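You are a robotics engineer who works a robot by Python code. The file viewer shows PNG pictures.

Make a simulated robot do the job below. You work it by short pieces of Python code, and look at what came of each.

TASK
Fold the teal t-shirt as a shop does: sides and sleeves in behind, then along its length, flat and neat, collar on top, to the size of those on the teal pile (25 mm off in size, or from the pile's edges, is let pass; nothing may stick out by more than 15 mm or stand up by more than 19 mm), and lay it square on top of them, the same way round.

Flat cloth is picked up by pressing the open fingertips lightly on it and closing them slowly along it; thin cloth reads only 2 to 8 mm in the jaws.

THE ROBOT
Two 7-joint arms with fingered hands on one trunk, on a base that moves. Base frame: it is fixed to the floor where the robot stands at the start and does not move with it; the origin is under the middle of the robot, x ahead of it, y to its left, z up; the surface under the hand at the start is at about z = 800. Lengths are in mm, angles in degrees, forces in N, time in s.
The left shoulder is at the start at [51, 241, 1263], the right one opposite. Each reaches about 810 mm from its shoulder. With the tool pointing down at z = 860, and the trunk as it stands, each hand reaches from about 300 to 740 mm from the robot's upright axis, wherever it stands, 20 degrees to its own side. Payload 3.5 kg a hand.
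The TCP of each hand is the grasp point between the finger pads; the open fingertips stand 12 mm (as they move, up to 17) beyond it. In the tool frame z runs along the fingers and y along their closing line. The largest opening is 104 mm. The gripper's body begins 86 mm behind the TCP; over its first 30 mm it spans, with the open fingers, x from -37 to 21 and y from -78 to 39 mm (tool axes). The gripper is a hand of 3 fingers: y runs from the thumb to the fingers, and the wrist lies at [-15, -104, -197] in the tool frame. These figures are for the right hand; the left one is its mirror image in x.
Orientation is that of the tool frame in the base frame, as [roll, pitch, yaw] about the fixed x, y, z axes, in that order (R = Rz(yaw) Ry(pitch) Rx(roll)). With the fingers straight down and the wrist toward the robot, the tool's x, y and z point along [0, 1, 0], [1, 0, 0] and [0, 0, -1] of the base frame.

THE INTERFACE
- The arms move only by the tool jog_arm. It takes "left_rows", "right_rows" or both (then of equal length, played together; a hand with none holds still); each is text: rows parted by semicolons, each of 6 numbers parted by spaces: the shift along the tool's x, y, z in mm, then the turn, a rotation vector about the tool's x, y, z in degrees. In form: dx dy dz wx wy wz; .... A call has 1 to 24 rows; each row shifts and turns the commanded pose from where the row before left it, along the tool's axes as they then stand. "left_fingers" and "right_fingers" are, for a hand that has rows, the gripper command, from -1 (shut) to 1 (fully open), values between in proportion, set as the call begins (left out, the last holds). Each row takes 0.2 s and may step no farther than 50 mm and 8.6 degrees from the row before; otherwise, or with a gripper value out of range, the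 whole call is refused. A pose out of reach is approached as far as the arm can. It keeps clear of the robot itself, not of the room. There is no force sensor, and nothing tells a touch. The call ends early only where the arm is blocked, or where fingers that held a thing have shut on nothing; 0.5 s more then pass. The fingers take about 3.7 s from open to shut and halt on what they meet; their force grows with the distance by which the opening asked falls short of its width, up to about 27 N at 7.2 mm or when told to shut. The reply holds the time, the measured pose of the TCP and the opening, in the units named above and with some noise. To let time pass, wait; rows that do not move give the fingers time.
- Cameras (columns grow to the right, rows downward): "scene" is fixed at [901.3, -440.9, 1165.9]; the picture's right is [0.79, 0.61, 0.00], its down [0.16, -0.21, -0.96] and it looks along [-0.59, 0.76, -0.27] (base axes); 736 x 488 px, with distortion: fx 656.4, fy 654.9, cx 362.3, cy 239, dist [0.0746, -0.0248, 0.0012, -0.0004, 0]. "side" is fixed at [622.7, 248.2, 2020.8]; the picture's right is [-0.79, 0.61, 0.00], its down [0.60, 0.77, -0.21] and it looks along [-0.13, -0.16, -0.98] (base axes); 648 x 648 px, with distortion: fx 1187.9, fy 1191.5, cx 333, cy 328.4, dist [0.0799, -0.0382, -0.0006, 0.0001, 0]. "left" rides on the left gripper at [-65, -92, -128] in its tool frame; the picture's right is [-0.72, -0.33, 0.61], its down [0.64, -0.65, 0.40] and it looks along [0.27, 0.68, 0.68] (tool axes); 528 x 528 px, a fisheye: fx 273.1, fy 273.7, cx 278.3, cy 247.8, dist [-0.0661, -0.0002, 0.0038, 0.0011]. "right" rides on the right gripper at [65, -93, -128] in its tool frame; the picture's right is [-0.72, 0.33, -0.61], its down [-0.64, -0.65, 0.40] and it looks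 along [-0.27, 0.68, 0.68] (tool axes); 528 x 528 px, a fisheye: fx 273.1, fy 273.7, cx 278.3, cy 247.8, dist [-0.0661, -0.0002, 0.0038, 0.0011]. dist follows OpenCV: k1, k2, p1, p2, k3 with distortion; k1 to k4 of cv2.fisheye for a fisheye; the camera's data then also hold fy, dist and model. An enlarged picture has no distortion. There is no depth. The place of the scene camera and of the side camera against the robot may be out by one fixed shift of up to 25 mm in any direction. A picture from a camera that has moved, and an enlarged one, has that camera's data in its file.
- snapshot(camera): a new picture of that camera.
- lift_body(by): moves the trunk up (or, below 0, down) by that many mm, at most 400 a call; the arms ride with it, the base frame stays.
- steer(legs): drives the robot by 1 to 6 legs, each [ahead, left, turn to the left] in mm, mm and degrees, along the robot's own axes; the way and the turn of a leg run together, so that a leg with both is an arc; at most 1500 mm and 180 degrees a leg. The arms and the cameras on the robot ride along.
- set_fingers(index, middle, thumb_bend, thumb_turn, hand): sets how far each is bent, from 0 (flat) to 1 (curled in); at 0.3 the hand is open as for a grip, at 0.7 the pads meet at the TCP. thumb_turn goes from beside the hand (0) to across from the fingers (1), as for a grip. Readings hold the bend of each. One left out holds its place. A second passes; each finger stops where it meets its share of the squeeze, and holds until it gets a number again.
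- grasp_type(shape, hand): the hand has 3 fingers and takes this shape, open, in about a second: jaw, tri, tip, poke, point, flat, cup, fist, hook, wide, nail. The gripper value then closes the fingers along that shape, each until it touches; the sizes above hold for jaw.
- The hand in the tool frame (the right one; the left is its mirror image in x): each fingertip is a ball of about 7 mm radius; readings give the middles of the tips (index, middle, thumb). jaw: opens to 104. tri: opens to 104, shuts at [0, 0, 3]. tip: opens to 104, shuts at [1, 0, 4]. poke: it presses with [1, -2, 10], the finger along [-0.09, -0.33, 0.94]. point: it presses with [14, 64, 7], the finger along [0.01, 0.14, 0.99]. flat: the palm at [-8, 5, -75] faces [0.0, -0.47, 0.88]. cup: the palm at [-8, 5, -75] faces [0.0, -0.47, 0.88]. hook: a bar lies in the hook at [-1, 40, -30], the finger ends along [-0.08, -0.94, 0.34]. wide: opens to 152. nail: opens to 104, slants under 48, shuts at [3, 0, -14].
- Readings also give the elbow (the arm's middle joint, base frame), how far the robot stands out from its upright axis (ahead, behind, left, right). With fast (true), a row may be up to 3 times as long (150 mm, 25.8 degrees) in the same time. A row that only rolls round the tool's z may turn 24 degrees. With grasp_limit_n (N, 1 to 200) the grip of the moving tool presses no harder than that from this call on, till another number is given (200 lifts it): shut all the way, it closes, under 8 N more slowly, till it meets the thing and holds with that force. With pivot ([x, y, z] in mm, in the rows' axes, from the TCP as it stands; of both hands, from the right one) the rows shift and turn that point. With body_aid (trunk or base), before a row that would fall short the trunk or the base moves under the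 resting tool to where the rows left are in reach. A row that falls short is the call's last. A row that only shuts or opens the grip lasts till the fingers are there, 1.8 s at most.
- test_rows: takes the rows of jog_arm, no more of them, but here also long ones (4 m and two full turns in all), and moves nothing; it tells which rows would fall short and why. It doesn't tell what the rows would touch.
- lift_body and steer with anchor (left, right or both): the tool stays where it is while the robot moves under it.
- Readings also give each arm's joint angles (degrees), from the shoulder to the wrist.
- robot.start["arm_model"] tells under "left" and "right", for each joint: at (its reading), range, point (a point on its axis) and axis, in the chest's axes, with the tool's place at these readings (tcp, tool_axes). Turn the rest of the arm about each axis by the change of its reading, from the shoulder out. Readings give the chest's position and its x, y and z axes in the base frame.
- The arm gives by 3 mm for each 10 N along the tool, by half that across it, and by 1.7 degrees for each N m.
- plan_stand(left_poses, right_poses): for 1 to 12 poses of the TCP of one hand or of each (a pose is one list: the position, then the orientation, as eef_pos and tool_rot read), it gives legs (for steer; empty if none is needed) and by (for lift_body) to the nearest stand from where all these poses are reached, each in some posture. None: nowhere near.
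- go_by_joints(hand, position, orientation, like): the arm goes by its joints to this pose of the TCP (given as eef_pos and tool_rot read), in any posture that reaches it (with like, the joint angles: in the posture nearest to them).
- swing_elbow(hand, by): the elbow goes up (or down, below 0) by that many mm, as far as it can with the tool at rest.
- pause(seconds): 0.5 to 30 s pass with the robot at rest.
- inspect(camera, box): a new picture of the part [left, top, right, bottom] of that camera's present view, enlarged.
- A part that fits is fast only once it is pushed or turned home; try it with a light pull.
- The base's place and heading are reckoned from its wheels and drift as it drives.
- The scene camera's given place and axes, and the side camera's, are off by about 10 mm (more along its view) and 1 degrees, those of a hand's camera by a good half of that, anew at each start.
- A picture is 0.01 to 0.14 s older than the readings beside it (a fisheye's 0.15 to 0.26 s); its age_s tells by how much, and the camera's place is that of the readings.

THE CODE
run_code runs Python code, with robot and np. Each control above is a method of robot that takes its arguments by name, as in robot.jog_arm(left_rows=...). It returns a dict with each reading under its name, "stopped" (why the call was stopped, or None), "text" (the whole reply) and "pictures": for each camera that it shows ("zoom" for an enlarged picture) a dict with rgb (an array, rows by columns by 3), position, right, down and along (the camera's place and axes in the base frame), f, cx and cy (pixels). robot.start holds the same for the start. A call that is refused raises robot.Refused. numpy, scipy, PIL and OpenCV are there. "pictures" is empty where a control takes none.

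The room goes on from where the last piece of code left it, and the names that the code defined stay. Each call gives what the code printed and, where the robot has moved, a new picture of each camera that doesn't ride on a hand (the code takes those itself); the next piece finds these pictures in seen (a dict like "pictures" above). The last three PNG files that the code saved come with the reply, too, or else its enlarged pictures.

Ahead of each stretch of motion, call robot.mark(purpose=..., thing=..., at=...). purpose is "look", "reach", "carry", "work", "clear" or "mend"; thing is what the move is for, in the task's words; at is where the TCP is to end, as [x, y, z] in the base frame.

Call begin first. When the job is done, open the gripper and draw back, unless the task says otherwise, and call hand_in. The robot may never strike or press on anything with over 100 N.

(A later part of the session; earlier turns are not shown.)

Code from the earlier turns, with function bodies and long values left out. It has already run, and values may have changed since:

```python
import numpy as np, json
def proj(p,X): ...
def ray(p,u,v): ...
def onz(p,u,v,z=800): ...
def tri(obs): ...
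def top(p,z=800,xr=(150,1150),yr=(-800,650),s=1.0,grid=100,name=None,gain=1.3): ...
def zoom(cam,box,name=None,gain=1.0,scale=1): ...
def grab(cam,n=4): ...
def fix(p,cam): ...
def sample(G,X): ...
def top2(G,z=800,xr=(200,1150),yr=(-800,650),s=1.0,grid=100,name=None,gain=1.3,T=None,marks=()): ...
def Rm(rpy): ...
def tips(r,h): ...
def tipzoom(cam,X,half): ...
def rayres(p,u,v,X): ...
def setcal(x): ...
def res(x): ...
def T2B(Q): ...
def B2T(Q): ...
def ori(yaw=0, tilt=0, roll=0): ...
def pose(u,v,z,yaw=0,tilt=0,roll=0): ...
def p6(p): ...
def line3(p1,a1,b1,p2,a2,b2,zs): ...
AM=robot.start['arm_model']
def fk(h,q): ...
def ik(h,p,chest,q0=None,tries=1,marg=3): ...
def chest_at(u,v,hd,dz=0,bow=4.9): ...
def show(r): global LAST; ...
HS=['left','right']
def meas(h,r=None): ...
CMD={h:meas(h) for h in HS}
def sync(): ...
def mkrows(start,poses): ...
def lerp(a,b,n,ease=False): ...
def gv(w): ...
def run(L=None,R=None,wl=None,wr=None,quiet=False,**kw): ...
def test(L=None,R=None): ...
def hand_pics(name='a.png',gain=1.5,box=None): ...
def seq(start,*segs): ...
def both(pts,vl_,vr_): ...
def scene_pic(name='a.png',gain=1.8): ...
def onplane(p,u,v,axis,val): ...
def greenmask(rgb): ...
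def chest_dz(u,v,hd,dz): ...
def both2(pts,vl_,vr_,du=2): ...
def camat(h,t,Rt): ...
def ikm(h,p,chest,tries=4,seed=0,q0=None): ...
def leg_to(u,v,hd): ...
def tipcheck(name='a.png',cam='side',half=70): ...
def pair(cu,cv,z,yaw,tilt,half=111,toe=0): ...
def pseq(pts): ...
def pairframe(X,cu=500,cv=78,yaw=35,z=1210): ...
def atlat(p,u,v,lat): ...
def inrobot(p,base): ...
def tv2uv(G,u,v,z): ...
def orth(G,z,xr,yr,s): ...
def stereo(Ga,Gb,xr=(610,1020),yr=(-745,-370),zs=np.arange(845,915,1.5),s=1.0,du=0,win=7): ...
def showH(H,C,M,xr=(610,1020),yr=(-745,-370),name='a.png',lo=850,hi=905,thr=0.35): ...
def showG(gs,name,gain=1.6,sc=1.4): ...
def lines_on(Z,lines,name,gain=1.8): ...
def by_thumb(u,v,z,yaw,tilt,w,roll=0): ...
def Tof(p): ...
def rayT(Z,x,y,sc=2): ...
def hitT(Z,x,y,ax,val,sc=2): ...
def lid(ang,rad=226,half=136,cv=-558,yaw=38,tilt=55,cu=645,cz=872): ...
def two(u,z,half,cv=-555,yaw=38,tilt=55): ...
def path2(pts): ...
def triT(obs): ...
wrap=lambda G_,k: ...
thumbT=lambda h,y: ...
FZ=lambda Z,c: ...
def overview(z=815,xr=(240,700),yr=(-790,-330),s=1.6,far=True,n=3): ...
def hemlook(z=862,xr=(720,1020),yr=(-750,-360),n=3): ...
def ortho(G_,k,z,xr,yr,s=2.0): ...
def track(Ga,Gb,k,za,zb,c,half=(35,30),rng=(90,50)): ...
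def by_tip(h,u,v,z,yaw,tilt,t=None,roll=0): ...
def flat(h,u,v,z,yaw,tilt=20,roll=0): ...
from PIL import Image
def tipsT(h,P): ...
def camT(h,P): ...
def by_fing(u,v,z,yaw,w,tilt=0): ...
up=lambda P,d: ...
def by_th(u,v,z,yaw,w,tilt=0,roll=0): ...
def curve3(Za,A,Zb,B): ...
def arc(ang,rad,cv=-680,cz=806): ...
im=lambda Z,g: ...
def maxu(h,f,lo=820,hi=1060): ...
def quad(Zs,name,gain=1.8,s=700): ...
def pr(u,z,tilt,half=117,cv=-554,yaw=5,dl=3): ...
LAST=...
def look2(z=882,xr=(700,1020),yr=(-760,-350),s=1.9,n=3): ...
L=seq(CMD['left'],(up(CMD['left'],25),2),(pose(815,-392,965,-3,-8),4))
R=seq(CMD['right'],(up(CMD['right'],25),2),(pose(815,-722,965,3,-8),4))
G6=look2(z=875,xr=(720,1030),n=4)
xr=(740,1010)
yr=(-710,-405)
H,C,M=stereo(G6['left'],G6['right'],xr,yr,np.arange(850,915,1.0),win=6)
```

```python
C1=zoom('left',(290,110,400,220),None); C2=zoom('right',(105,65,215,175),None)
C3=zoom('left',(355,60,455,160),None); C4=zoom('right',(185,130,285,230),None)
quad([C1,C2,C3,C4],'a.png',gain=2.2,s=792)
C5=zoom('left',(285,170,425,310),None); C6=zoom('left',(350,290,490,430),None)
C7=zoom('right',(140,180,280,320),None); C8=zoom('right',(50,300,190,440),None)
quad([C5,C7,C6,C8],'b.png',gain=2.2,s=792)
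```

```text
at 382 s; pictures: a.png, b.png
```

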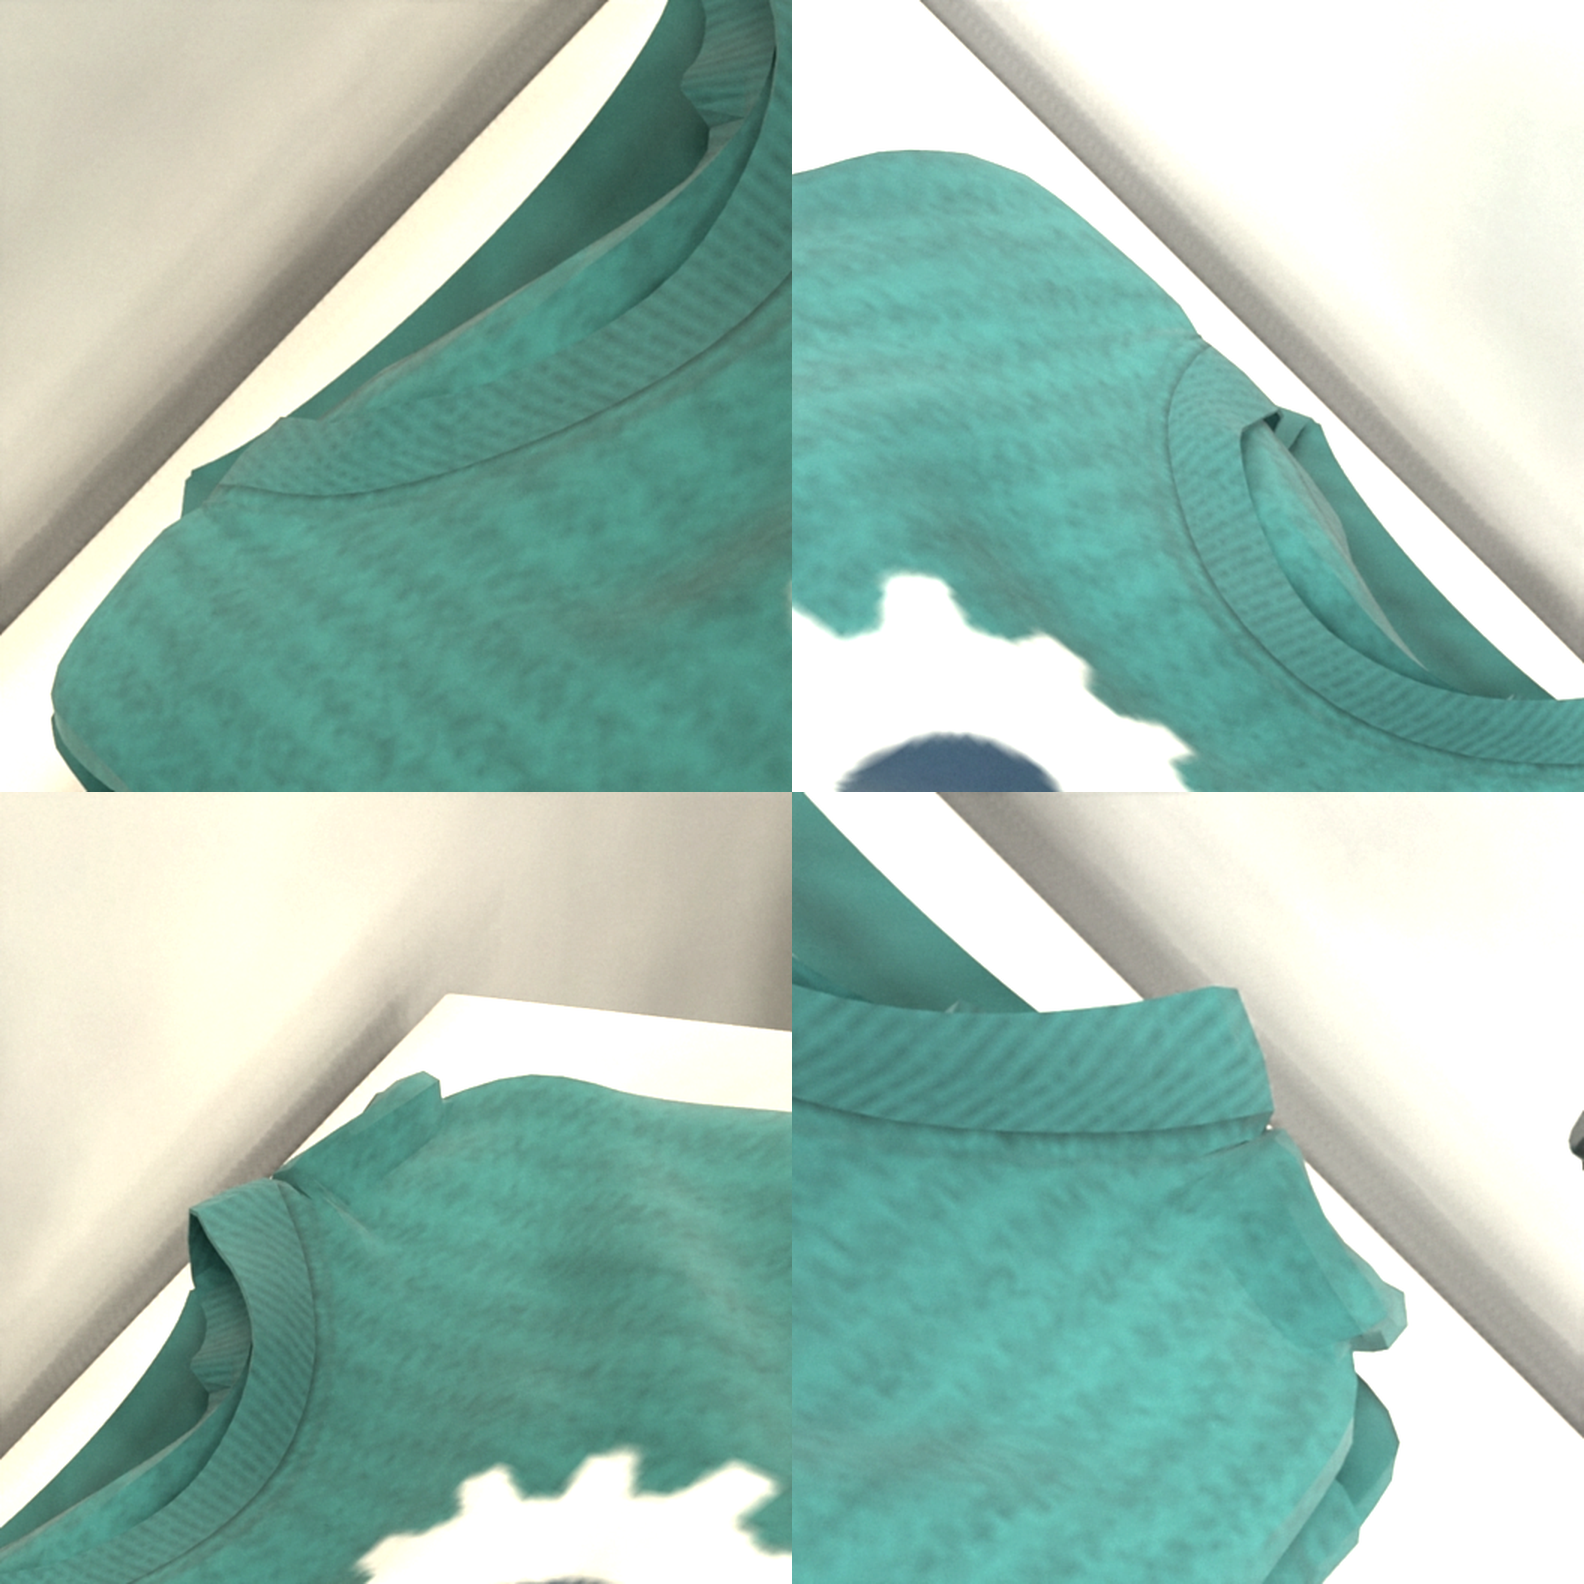

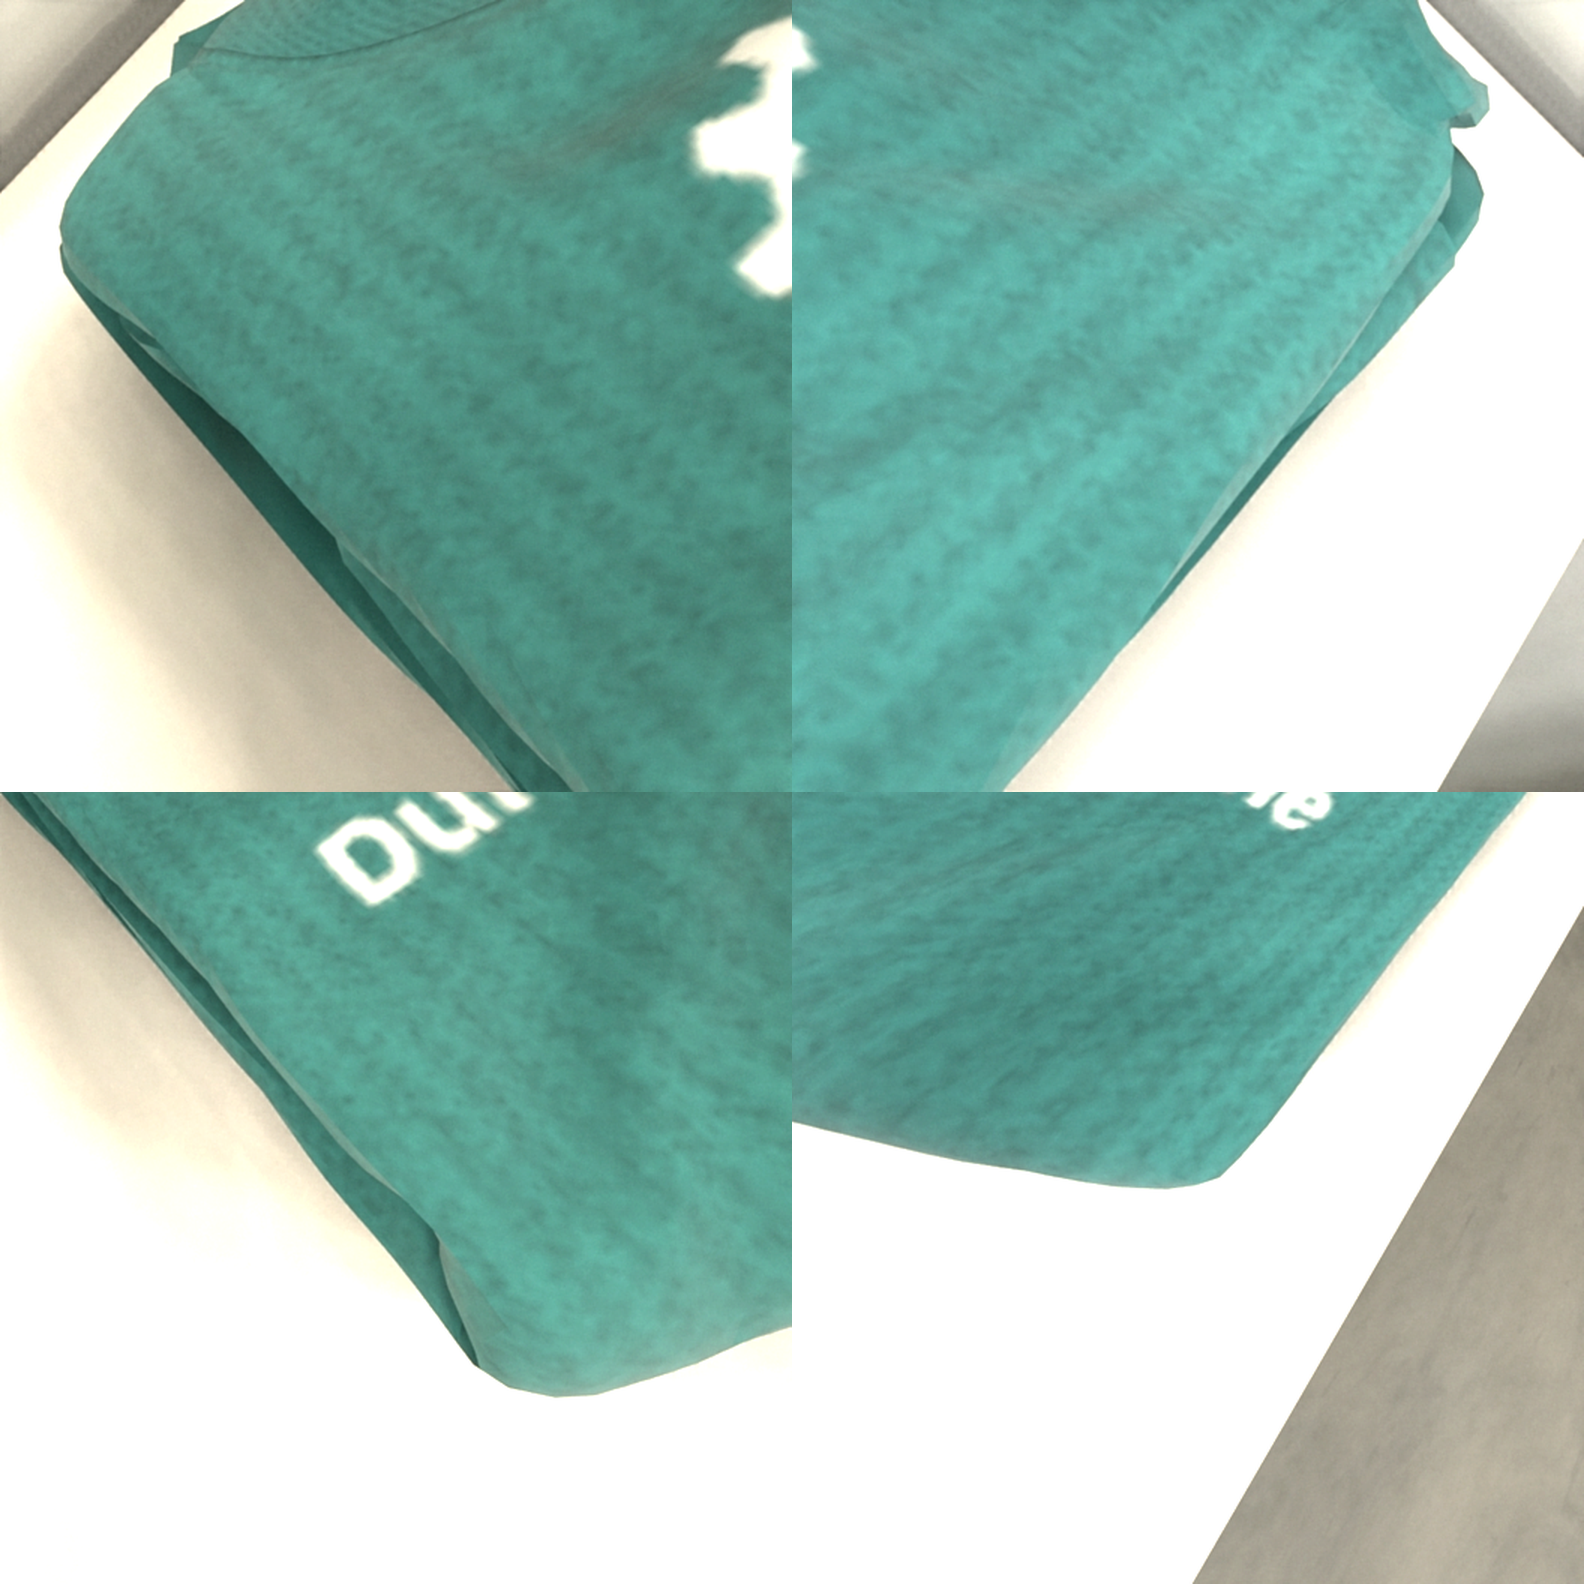

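```python
print('right tip',triT([(C3,192,1210-792,1.5),(C4,1238-792,989-792,1.5)]),'r seam',triT([(C3,275,1178-792,1.5),(C4,1270-792,1127-792,1.5)]),'r corner',triT([(C3,424,1072-792,1.5),(C4,1403-792,1295-792,1.5)]))
print('left tip',triT([(C1,283,417,1.5),(C2,1279-792,412,1.5)]),'pile tip',triT([(C1,192,471,1.5),(C2,1315-792,420,1.5)]))
aL=flat('left',895,-474,871.5,-6,10); aR=flat('right',900,-646,869.5,6,10)
bL=flat('left',907,-474,871.5,-6,10); bR=flat('right',906,-646,869.5,6,10)
robot.mark(purpose='work',thing='teal t-shirt (ease it square on the pile)',at=[float(x) for x in bL[0]])
print(camT('left',aL),camT('right',aR),tipsT('left',aL),tipsT('right',aR))
L=seq(CMD['left'],(up(aL,32),4),(aL,4)); R=seq(CMD['right'],(up(aR,32),4),(aR,4))
test(L,R)
r=run(L,R)
Ga={k:grab(k,3) for k in HS}
L=seq(CMD['left'],(bL,4)); R=seq(CMD['right'],(bR,4))
r=run(L,R)
print(tipsT('left',meas('left')),tipsT('right',meas('right')))
Gb={k:grab(k,3) for k in HS}
def cmp2(Ga,Gb,z=880,xr=(700,1010),yr=(-740,-380),s=2.1,name='a.png'):
    Image.fromarray(np.vstack([np.hstack([np.array(top2(G_[k],z=z,xr=xr,yr=yr,s=s,grid=25,T=T2B,name=None,gain=1.8)) for k in HS]) for G_ in (Ga,Gb)])).save(name)
cmp2(Ga,Gb)
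```

```text
right tip (array([ 982., -620.,  876.]), [0.9, 0.9]) r seam (array([ 973., -639.,  869.]), [0.0, 0.0]) r corner (array([ 962., -674.,  872.]), [2.3, 2.3])
left tip (array([ 957., -500.,  869.]), [0.4, 0.4]) pile tip (array([ 994., -484.,  838.]), [0.5, 0.5])
[ 689. -507.  945.] [ 694. -613.  943.] [[ 897. -475.  875.]
 [ 910. -454.  872.]
 [ 851. -500.  891.]] [[ 899. -645.  869.]
 [ 915. -666.  870.]
 [ 857. -621.  889.]]
every row is in reach
left fingertips at the last pose, as now bent (base frame): [[936.0, -392.0, 875.0], [947.0, -370.0, 872.0], [893.0, -421.0, 891.0]]
right fingertips at the last pose, as now bent (base frame): [[954.0, -562.0, 870.0], [971.0, -581.0, 870.0], [909.0, -541.0, 889.0]]
left T [ 808.5 -453.9  835.7] rot [169.7, -0.3, 89.3] w 0.0 q [78.2, 17.0, -80.6, 67.2, 30.5, -54.1, 59.0] elb [ 475. -231. 1047.] tips [[-11.2, 96.8, -24.3], [10.0, 107.2, -21.1], [-40.9, 56.5, -47.3]]
right T [ 814.1 -665.1  834.9] rot [169.4, -0.1, 101.4] w 0.0 q [81.7, 23.6, -86.8, 68.2, 37.1, -46.6, 57.2] elb [ 465. -867. 1064.] tips [[10.4, 93.8, -21.1], [-10.0, 107.4, -20.0], [40.1, 57.5, -47.1]]
stopped None t 384.3 base [160.7, -516.3, 4.4] chest [ 174. -529. 1156.] bow 9.8 [-249.0, 505.0]
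left T [ 819.4 -453.9  835.6] rot [169.5, 0.1, 89.1] w 0.0 q [78.6, 15.4, -80.2, 63.0, 31.6, -51.8, 56.9] elb [ 477. -239. 1048.] tips [[-11.8, 97.0, -25.1], [11.5, 105.4, -18.8], [-41.2, 55.6, -46.9]]
right T [ 819.7 -664.9  834.2] rot [169.4, 0.0, 101.4] w 0.0 q [81.8, 22.6, -86.7, 65.8, 37.8, -45.7, 56.0] elb [ 466. -863. 1064.] tips [[11.2, 97.6, -25.3], [-10.9, 106.5, -19.7], [40.1, 57.5, -47.1]]
stopped None t 385.7 base [160.7, -516.3, 4.4] chest [ 174. -529. 1156.] bow 9.8 [-249.0, 505.0]
[[ 908. -475.  878.]
 [ 920. -453.  873.]
 [ 861. -500.  892.]] [[ 909. -644.  877.]
 [ 921. -665.  873.]
 [ 863. -620.  891.]]
at 386 s; pictures: scene, side, a.png
```

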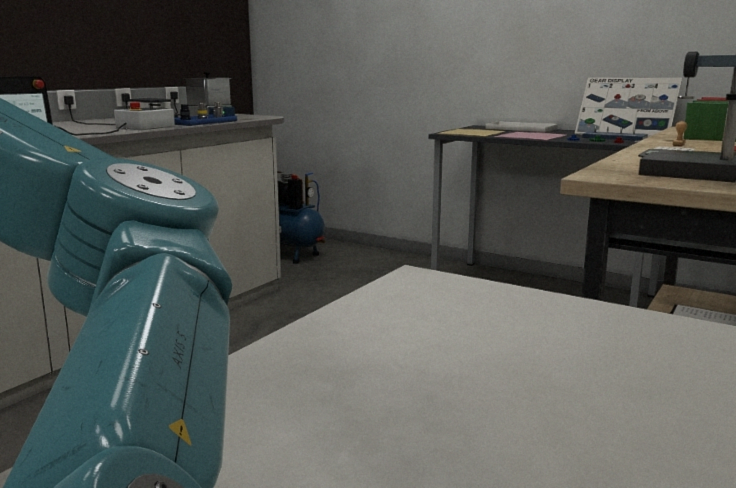

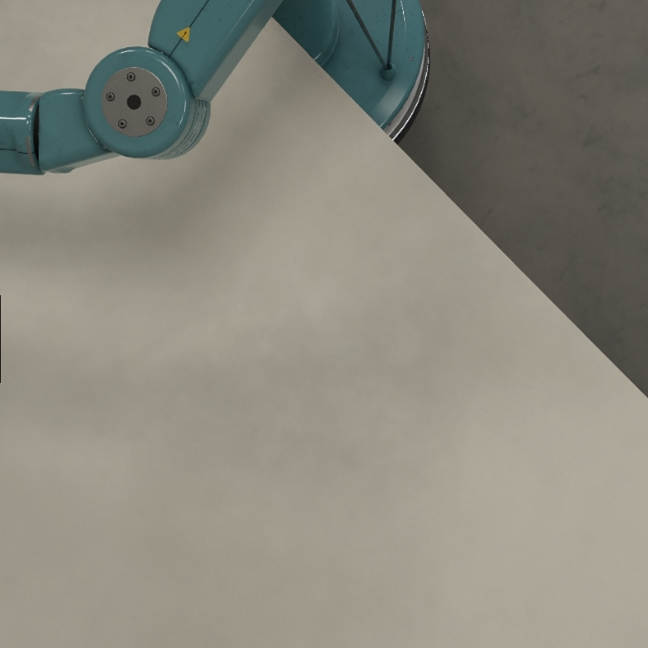

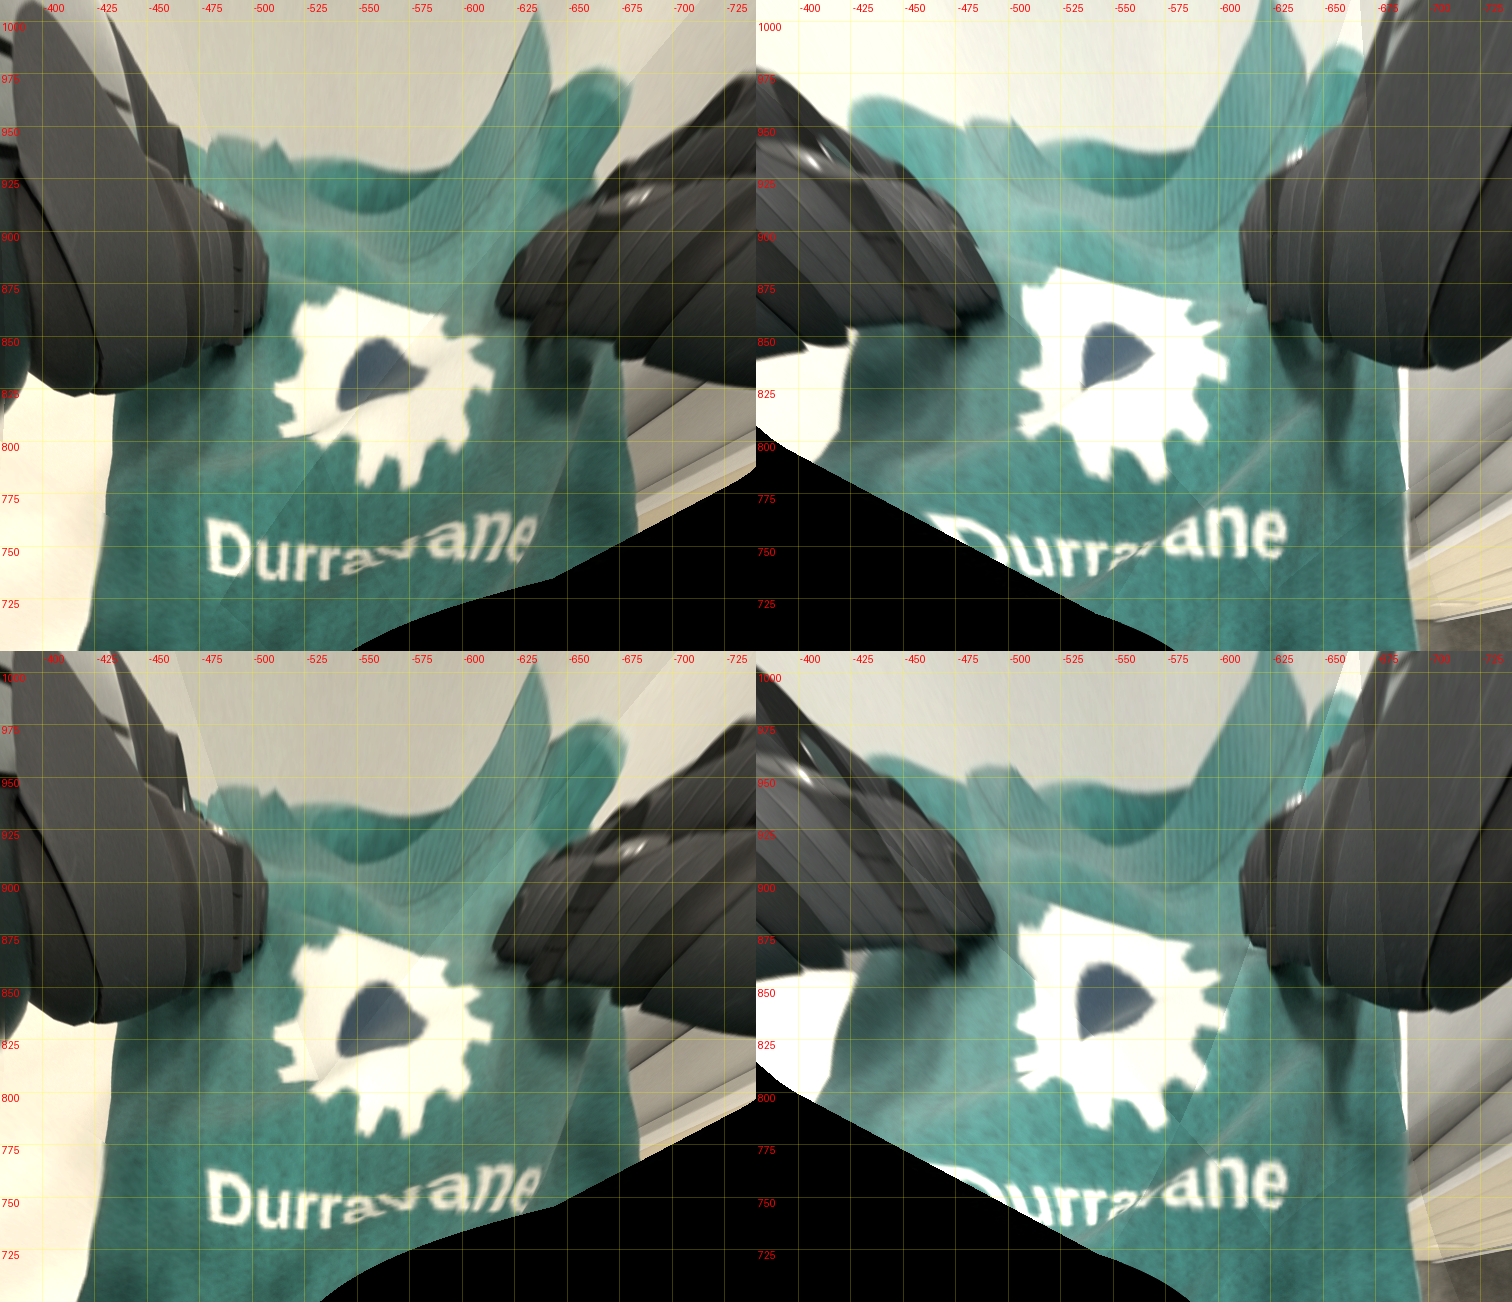

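```python
print(LAST['stands out'])
for hd in (15,25,35):
    CHr=chest_dz(113,-529,hd,-110)
    for yaw,tilt,roll in [(90,13,-20),(70,13,-15),(60,13,-10),(70,13,-25)]:
        print(hd,yaw,tilt,roll,[ikm('right',pose(u,-672,872,yaw,tilt,roll),CHr,tries=3) for u in (915,950)])
print(AM['right']['range'])
```

```text
[820.0, 240.0, 360.0, 400.0]
15 90 13 -20 [(np.float64(35.3), array([  89,   27, -106,   11,  -15,   63,   65]), array([ 547, -776, 1093])), (np.float64(63.5), array([  89,   26, -105,   11,  -17,   60,   65]), array([ 547, -773, 1094]))]
15 70 13 -15 [(np.float64(8.6), array([  89,   25, -101,   11,  -24,   53,   84]), array([ 547, -769, 1093])), (np.float64(37.3), array([ 86,  25, -73,  11, 127, -52, -93]), array([ 548, -765, 1094]))]
15 60 13 -10 [(np.float64(2.9), array([ 86,  25, -68,  12, 118, -52, -81]), array([ 548, -766, 1093])), (np.float64(31.9), array([ 87,  24, -83,  11, 134, -48, -82]), array([ 548, -762, 1095]))]
15 70 13 -25 [(np.float64(0.0), array([ 82,  38, -78,  41, -58,  36,  97]), array([ 530, -835, 1081])), (np.float64(13.3), array([  89,   24, -112,   11,  -10,   43,   75]), array([ 547, -761, 1088]))]
25 90 13 -20 [(np.float64(11.0), array([ 86,  40, -97,  12, -21,  69,  64]), array([ 578, -766, 1091])), (np.float64(38.6), array([  88,   39, -103,   11,  -16,   65,   64]), array([ 580, -762, 1093]))]
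25 70 13 -15 [(np.float64(0.0), array([ 70,  49, -50,  42, 108, -53, -78]), array([ 554, -825, 1064])), (np.float64(11.4), array([ 85,  38, -81,  12, 139, -56, -96]), array([ 580, -755, 1093]))]
25 60 13 -10 [(np.float64(0.0), array([ 69,  51, -51,  47, 103, -49, -62]), array([ 550, -834, 1062])), (np.float64(5.6), array([ 85,  37, -71,  12, 126, -53, -84]), array([ 581, -753, 1094]))]
25 70 13 -25 [(np.float64(0.0), array([ 81,  60, -85,  59, -53,  29, 101]), array([ 542, -866, 1097])), (np.float64(0.0), array([ 82,  50, -83,  38, -45,  37,  89]), array([ 564, -817, 1090]))]
35 90 13 -20 [(np.float64(0.0), array([ 76,  62, -73,  30, -37,  65,  69]), array([ 588, -798, 1092])), (np.float64(20.6), array([ 83,  52, -88,  11, -26,  70,  63]), array([ 605, -748, 1092]))]
35 70 13 -15 [(np.float64(0.0), array([ 49,  66, -32,  55, 111, -51, -74]), array([ 556, -842, 1062])), (np.float64(0.0), array([ 80,  61, -82,  32, -36,  51,  87]), array([ 593, -791, 1098]))]
35 60 13 -10 [(np.float64(0.0), array([ 50,  69, -39,  59, 110, -44, -60]), array([ 554, -850, 1072])), (np.float64(0.0), array([ 61,  58, -33,  39, 101, -54, -70]), array([ 581, -796, 1062]))]
35 70 13 -25 [(np.float64(0.0), array([ 70,  78, -78,  69, -47,  25,  98]), array([ 548, -871, 1113])), (np.float64(0.0), array([ 76,  70, -81,  54, -41,  32,  90]), array([ 571, -836, 1103]))]
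[[-66.0, 170.0], [-23.0, 147.0], [-147.0, 147.0], [2.0, 144.0], [-164.0, 164.0], [-115.0, 115.0], [-172.0, 172.0]]
at 386 s; pictures: none, as the robot has not moved
```

```python
Zs=zoom('side',(220,0,440,160),'a.png',gain=2.2,scale=1)
print(Zs['rgb'].shape)
print(robot.start.keys())
print(robot.start['text'][:3000])
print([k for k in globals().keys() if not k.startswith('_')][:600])
```

```text
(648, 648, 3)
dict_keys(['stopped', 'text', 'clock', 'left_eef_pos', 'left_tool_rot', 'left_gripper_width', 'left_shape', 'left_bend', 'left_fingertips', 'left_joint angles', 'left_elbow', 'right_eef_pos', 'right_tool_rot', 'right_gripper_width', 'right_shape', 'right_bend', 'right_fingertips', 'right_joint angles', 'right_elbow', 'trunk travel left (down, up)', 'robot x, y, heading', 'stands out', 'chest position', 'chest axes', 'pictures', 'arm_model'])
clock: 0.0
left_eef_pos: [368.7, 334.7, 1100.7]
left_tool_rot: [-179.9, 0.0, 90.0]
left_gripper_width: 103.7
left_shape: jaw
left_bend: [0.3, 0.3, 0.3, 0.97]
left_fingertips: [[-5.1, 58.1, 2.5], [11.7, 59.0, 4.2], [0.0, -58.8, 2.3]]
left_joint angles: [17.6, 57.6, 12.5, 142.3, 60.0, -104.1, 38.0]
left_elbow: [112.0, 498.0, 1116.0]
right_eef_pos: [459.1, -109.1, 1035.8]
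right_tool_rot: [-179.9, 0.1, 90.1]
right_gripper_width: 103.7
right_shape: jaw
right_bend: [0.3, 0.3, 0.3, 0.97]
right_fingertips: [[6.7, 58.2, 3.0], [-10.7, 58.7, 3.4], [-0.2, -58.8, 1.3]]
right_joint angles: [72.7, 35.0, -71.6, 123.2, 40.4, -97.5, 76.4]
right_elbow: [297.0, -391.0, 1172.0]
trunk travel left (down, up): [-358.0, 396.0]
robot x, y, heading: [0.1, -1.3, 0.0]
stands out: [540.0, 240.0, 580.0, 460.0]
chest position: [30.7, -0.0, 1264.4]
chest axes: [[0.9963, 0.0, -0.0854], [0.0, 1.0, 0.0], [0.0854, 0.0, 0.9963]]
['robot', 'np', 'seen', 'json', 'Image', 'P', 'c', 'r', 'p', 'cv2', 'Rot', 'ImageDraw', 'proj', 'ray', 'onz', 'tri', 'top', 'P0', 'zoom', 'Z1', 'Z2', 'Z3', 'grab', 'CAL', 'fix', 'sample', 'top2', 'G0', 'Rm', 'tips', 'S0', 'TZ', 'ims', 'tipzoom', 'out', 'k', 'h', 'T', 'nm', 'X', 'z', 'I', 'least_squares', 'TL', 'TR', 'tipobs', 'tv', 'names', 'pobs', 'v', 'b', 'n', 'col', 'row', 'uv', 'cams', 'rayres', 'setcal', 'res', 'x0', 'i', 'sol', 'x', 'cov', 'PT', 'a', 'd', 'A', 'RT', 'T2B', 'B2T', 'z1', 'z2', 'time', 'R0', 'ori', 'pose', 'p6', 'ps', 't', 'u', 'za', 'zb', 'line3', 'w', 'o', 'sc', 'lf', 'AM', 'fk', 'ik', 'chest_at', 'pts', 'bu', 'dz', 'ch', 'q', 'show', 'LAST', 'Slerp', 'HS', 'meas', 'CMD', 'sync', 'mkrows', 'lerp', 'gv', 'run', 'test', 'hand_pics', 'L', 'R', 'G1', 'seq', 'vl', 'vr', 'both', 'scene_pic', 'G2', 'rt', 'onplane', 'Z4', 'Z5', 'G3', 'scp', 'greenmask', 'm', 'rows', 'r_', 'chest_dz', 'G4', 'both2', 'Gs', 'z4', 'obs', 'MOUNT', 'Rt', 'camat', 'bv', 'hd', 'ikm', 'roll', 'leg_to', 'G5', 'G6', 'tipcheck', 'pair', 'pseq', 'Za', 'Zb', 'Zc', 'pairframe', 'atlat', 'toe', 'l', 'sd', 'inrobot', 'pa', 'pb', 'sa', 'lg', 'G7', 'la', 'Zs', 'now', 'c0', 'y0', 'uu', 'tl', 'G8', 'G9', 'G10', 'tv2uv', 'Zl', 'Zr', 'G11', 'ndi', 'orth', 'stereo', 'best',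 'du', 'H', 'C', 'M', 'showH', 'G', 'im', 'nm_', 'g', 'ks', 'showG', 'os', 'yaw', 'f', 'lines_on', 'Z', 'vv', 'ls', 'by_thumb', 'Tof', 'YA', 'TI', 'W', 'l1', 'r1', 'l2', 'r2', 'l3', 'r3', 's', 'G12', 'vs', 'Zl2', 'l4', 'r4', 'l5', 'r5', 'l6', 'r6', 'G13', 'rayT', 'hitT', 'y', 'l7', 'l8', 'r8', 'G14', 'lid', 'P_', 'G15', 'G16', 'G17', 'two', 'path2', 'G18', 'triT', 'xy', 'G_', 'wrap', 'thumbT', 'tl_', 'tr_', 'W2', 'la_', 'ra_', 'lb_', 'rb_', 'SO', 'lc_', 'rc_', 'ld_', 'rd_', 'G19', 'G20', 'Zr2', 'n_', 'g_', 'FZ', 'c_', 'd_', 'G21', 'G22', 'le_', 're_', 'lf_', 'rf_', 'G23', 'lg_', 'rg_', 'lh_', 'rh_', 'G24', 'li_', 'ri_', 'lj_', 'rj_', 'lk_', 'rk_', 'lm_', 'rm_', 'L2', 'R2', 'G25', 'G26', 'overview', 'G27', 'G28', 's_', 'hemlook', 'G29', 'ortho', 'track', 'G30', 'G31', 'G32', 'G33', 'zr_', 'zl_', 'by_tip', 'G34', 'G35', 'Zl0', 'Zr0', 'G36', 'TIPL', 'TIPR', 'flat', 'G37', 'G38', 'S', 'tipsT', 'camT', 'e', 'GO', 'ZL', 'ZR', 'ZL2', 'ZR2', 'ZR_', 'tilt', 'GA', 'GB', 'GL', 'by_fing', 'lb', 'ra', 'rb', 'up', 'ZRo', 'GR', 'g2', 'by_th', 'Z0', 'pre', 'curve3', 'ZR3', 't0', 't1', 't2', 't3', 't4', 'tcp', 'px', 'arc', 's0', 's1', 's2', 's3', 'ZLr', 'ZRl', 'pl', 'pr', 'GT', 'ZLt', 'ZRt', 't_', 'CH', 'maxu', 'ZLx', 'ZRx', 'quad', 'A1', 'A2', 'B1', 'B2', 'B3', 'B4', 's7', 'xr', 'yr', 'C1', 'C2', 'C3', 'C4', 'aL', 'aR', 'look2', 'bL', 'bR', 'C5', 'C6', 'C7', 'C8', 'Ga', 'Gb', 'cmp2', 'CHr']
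at 386 s; pictures: a.png
```

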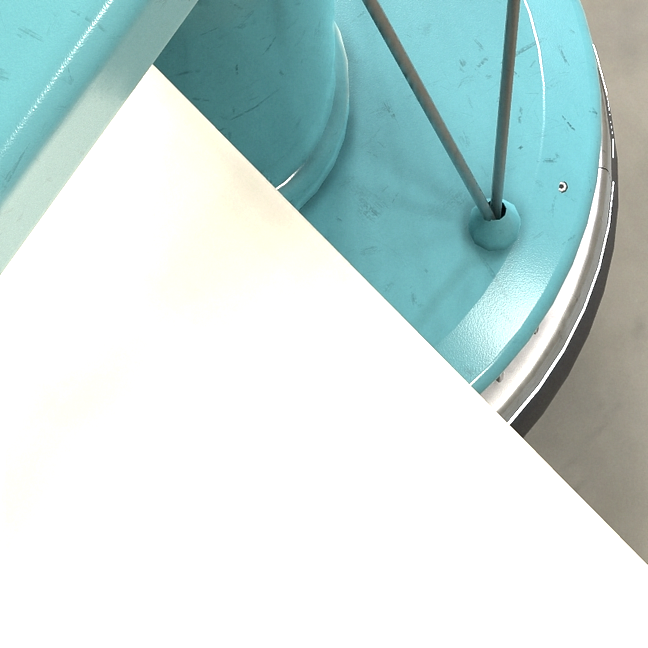

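```python
sp=robot.start['pictures']; print(sp.keys())
I=Image.new('RGB',(736+648,648))
I.paste(Image.fromarray(np.clip(sp['scene']['rgb']*1.6,0,255).astype(np.uint8)),(0,0)); I.paste(Image.fromarray(np.clip(sp['side']['rgb']*1.5,0,255).astype(np.uint8)),(736,0)); I.save('a.png')
```

```text
dict_keys(['scene', 'right', 'left', 'side'])
at 386 s; pictures: a.png
```

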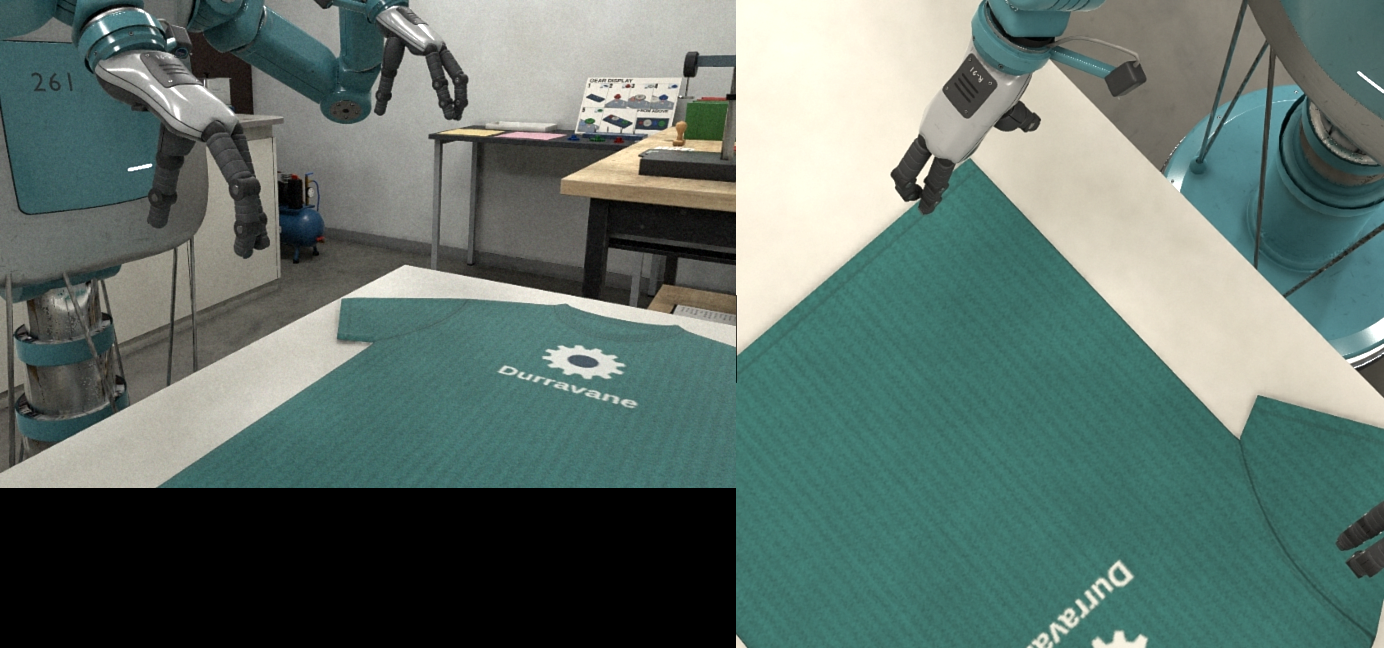

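```python
I=Image.new('RGB',(1500,960))
I.paste(Image.fromarray(np.clip(sp['scene']['rgb'][160:480,0:250]*1.9,0,255).astype(np.uint8)).resize((750,960),Image.LANCZOS),(0,0))
I.paste(Image.fromarray(np.clip(sp['side']['rgb'][0:320,398:648]*1.9,0,255).astype(np.uint8)).resize((750,960),Image.LANCZOS),(750,0)); I.save('a.png')
```

```text
at 386 s; pictures: a.png
```

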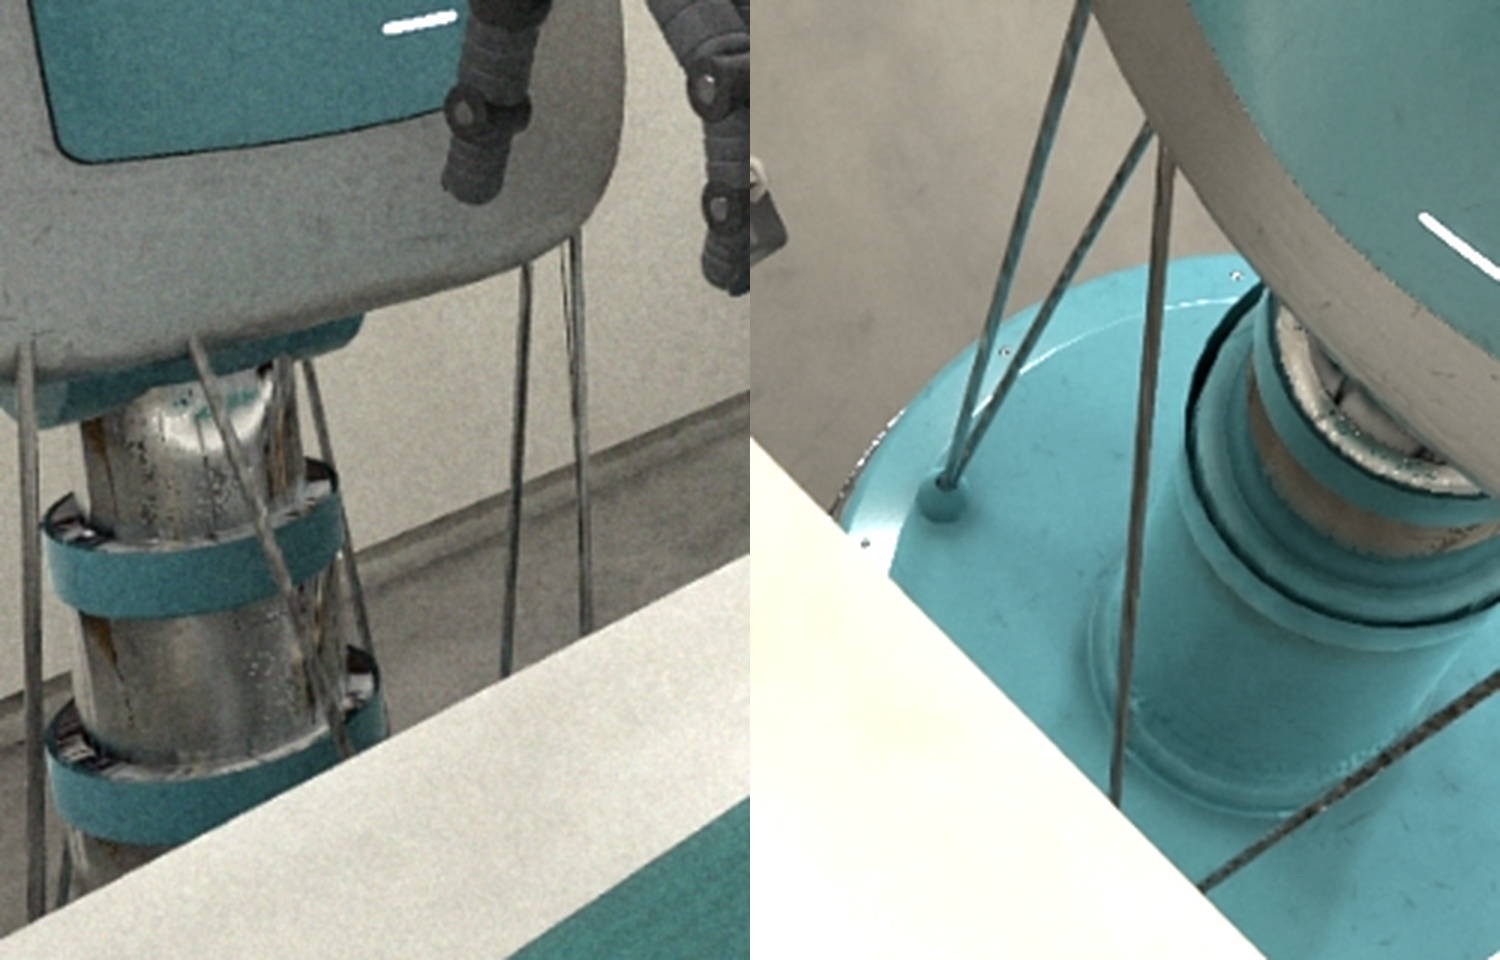

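```python
sc_=dict(sp['scene']); sd_=dict(sp['side'])
for p in (sc_,sd_):
    print({k:v for k,v in p.items() if k!='rgb'})
def tri2(obs):
    A_=np.zeros((3,3)); b_=np.zeros(3)
    for p,x,y in obs:
        o=np.asarray(p['position']); d=ray(p,x,y); M_=np.eye(3)-np.outer(d,d); A_+=M_; b_+=M_@o
    X=np.linalg.solve(A_,b_); return X.round(),[round(float(np.linalg.norm(np.cross(X-np.asarray(p['position']),ray(p,x,y))))) for p,x,y in obs]
print('front-right rod top',tri2([(sc_,193/3,160+340/3),(sd_,398+(1165-750)/3,140/3)]))
print('front-right rod top alt',tri2([(sc_,25/3,160+345/3),(sd_,398+(1165-750)/3,140/3)]))
print('light',tri2([(sc_,387/3,160+28/3),(sd_,398+(1424-750)/3,217/3)]))
for nm,(x,y) in {'rod L front':(527,262),'rod L side':(572,230),'left corner':(622,100),'bottom mid':(370,310)}.items():
    o=np.asarray(sc_['position']); d=ray(sc_,x/3,160+y/3)
    print(nm,[(o+d*(xx-o[0])/d[0]).round() for xx in (0,60,110)])
for z in (850,900,950): print(z,[onz(sd_,398+(x-750)/3,y/3,z).round() for x,y in [(1090,10),(1165,140),(1280,300),(1400,420),(1495,490)]])
print('anchor',[onz(sd_,398+(942-750)/3,490/3,z).round() for z in (200,250)])
```

```text
{'position': array([ 901.3, -440.9, 1165.9]), 'right': array([0.7931, 0.6091, 0.    ]), 'down': array([ 0.1619, -0.2108, -0.964 ]), 'along': array([-0.5872,  0.7646, -0.2658]), 'f': 656.4, 'cx': 362.3, 'cy': 239.0, 'fy': 654.9, 'dist': array([ 0.0746, -0.0248,  0.0012, -0.0004,  0.    ]), 'model': 'radial', 'age_s': 0.08}
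{'position': array([ 622.7,  248.2, 2020.8]), 'right': array([-0.7887,  0.6148,  0.    ]), 'down': array([ 0.6017,  0.7719, -0.2051]), 'along': array([-0.1261, -0.1618, -0.9787]), 'f': 1187.9, 'cx': 333.0, 'cy': 328.4, 'fy': 1191.5, 'dist': array([ 0.0799, -0.0382, -0.0006,  0.0001,  0.    ]), 'model': 'radial', 'age_s': 0.121}
front-right rod top (array([138., -42., 905.]), [5, 5])
front-right rod top alt (array([117., -69., 898.]), [33, 33])
light (array([ 144.,   55., 1023.]), [5, 5])
rod L front [array([  0., 216., 856.]), array([ 60., 172., 877.]), array([110., 136., 894.])]
rod L side [array([  0., 248., 868.]), array([ 60., 202., 888.]), array([110., 164., 905.])]
left corner [array([  0., 290., 938.]), array([ 60., 241., 953.]), array([110., 200., 965.])]
bottom mid [array([  0., 118., 853.]), array([ 60.,  80., 874.]), array([110.,  49., 891.])]
850 [array([ 107., -106.,  850.]), array([118., -52., 850.]), array([124.,  18., 850.]), array([120.,  77., 850.]), array([111., 117., 850.])]
900 [array([129., -91., 900.]), array([139., -39., 900.]), array([145.,  28., 900.]), array([141.,  85., 900.]), array([133., 122., 900.])]
950 [array([151., -76., 950.]), array([161., -26., 950.]), array([167.,  38., 950.]), array([163.,  92., 950.]), array([155., 128., 950.])]
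anchor [array([  58., -139.,  200.]), array([  74., -128.,  250.])]
at 386 s; pictures: none, as the robot has not moved
```

```python
robot.mark(purpose='reach',thing='teal t-shirt (far right corner, to draw the hem forward)',at=[float(x) for x in T2B([915,-683,872])])
L=seq(CMD['left'],(up(CMD['left'],35),2),(pose(600,-385,915,-5,8),7))
R=seq(CMD['right'],(up(CMD['right'],35),2),(pose(830,-725,890,50,20,-15),7))
test(L,R)
r=run(L,R,quiet=True)
r=robot.lift_body(by=50); LAST=r; sync(); show(r)
r=robot.grasp_type(shape='jaw',hand='right'); LAST=r
hand_pics('c.png',1.6);
```

```text
every row is in reach
left fingertips at the last pose, as now bent (base frame): [[724.0, -341.0, 953.0], [734.0, -317.0, 949.0], [681.0, -370.0, 970.0]]
right fingertips at the last pose, as now bent (base frame): [[926.0, -568.0, 943.0], [950.0, -574.0, 947.0], [874.0, -584.0, 943.0]]
left T [ 600.9 -384.2  964.9] rot [172.0, 0.1, 89.9] w 0.0 q [50.4, 37.8, -48.7, 128.7, 24.2, -94.0, 55.5] elb [ 369. -123. 1031.] tips [[-10.6, 94.2, -20.5], [11.3, 105.6, -20.5], [-40.6, 56.8, -47.0]]
right T [ 831.4 -725.7  938.9] rot [159.3, 14.2, 140.0] w 96.0 q [65.3, 25.6, -43.7, 56.9, 74.7, -42.6, -46.7] elb [ 424. -885. 1071.] tips [[12.2, 95.6, -24.8], [-11.4, 105.6, -19.1], [40.1, 57.5, -47.1]]
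stopped None t 389.3 base [160.7, -516.3, 4.4] chest [ 159. -529. 1205.] bow 7.4 [-299.0, 455.0]
at 390 s; pictures: scene, side, c.png
```

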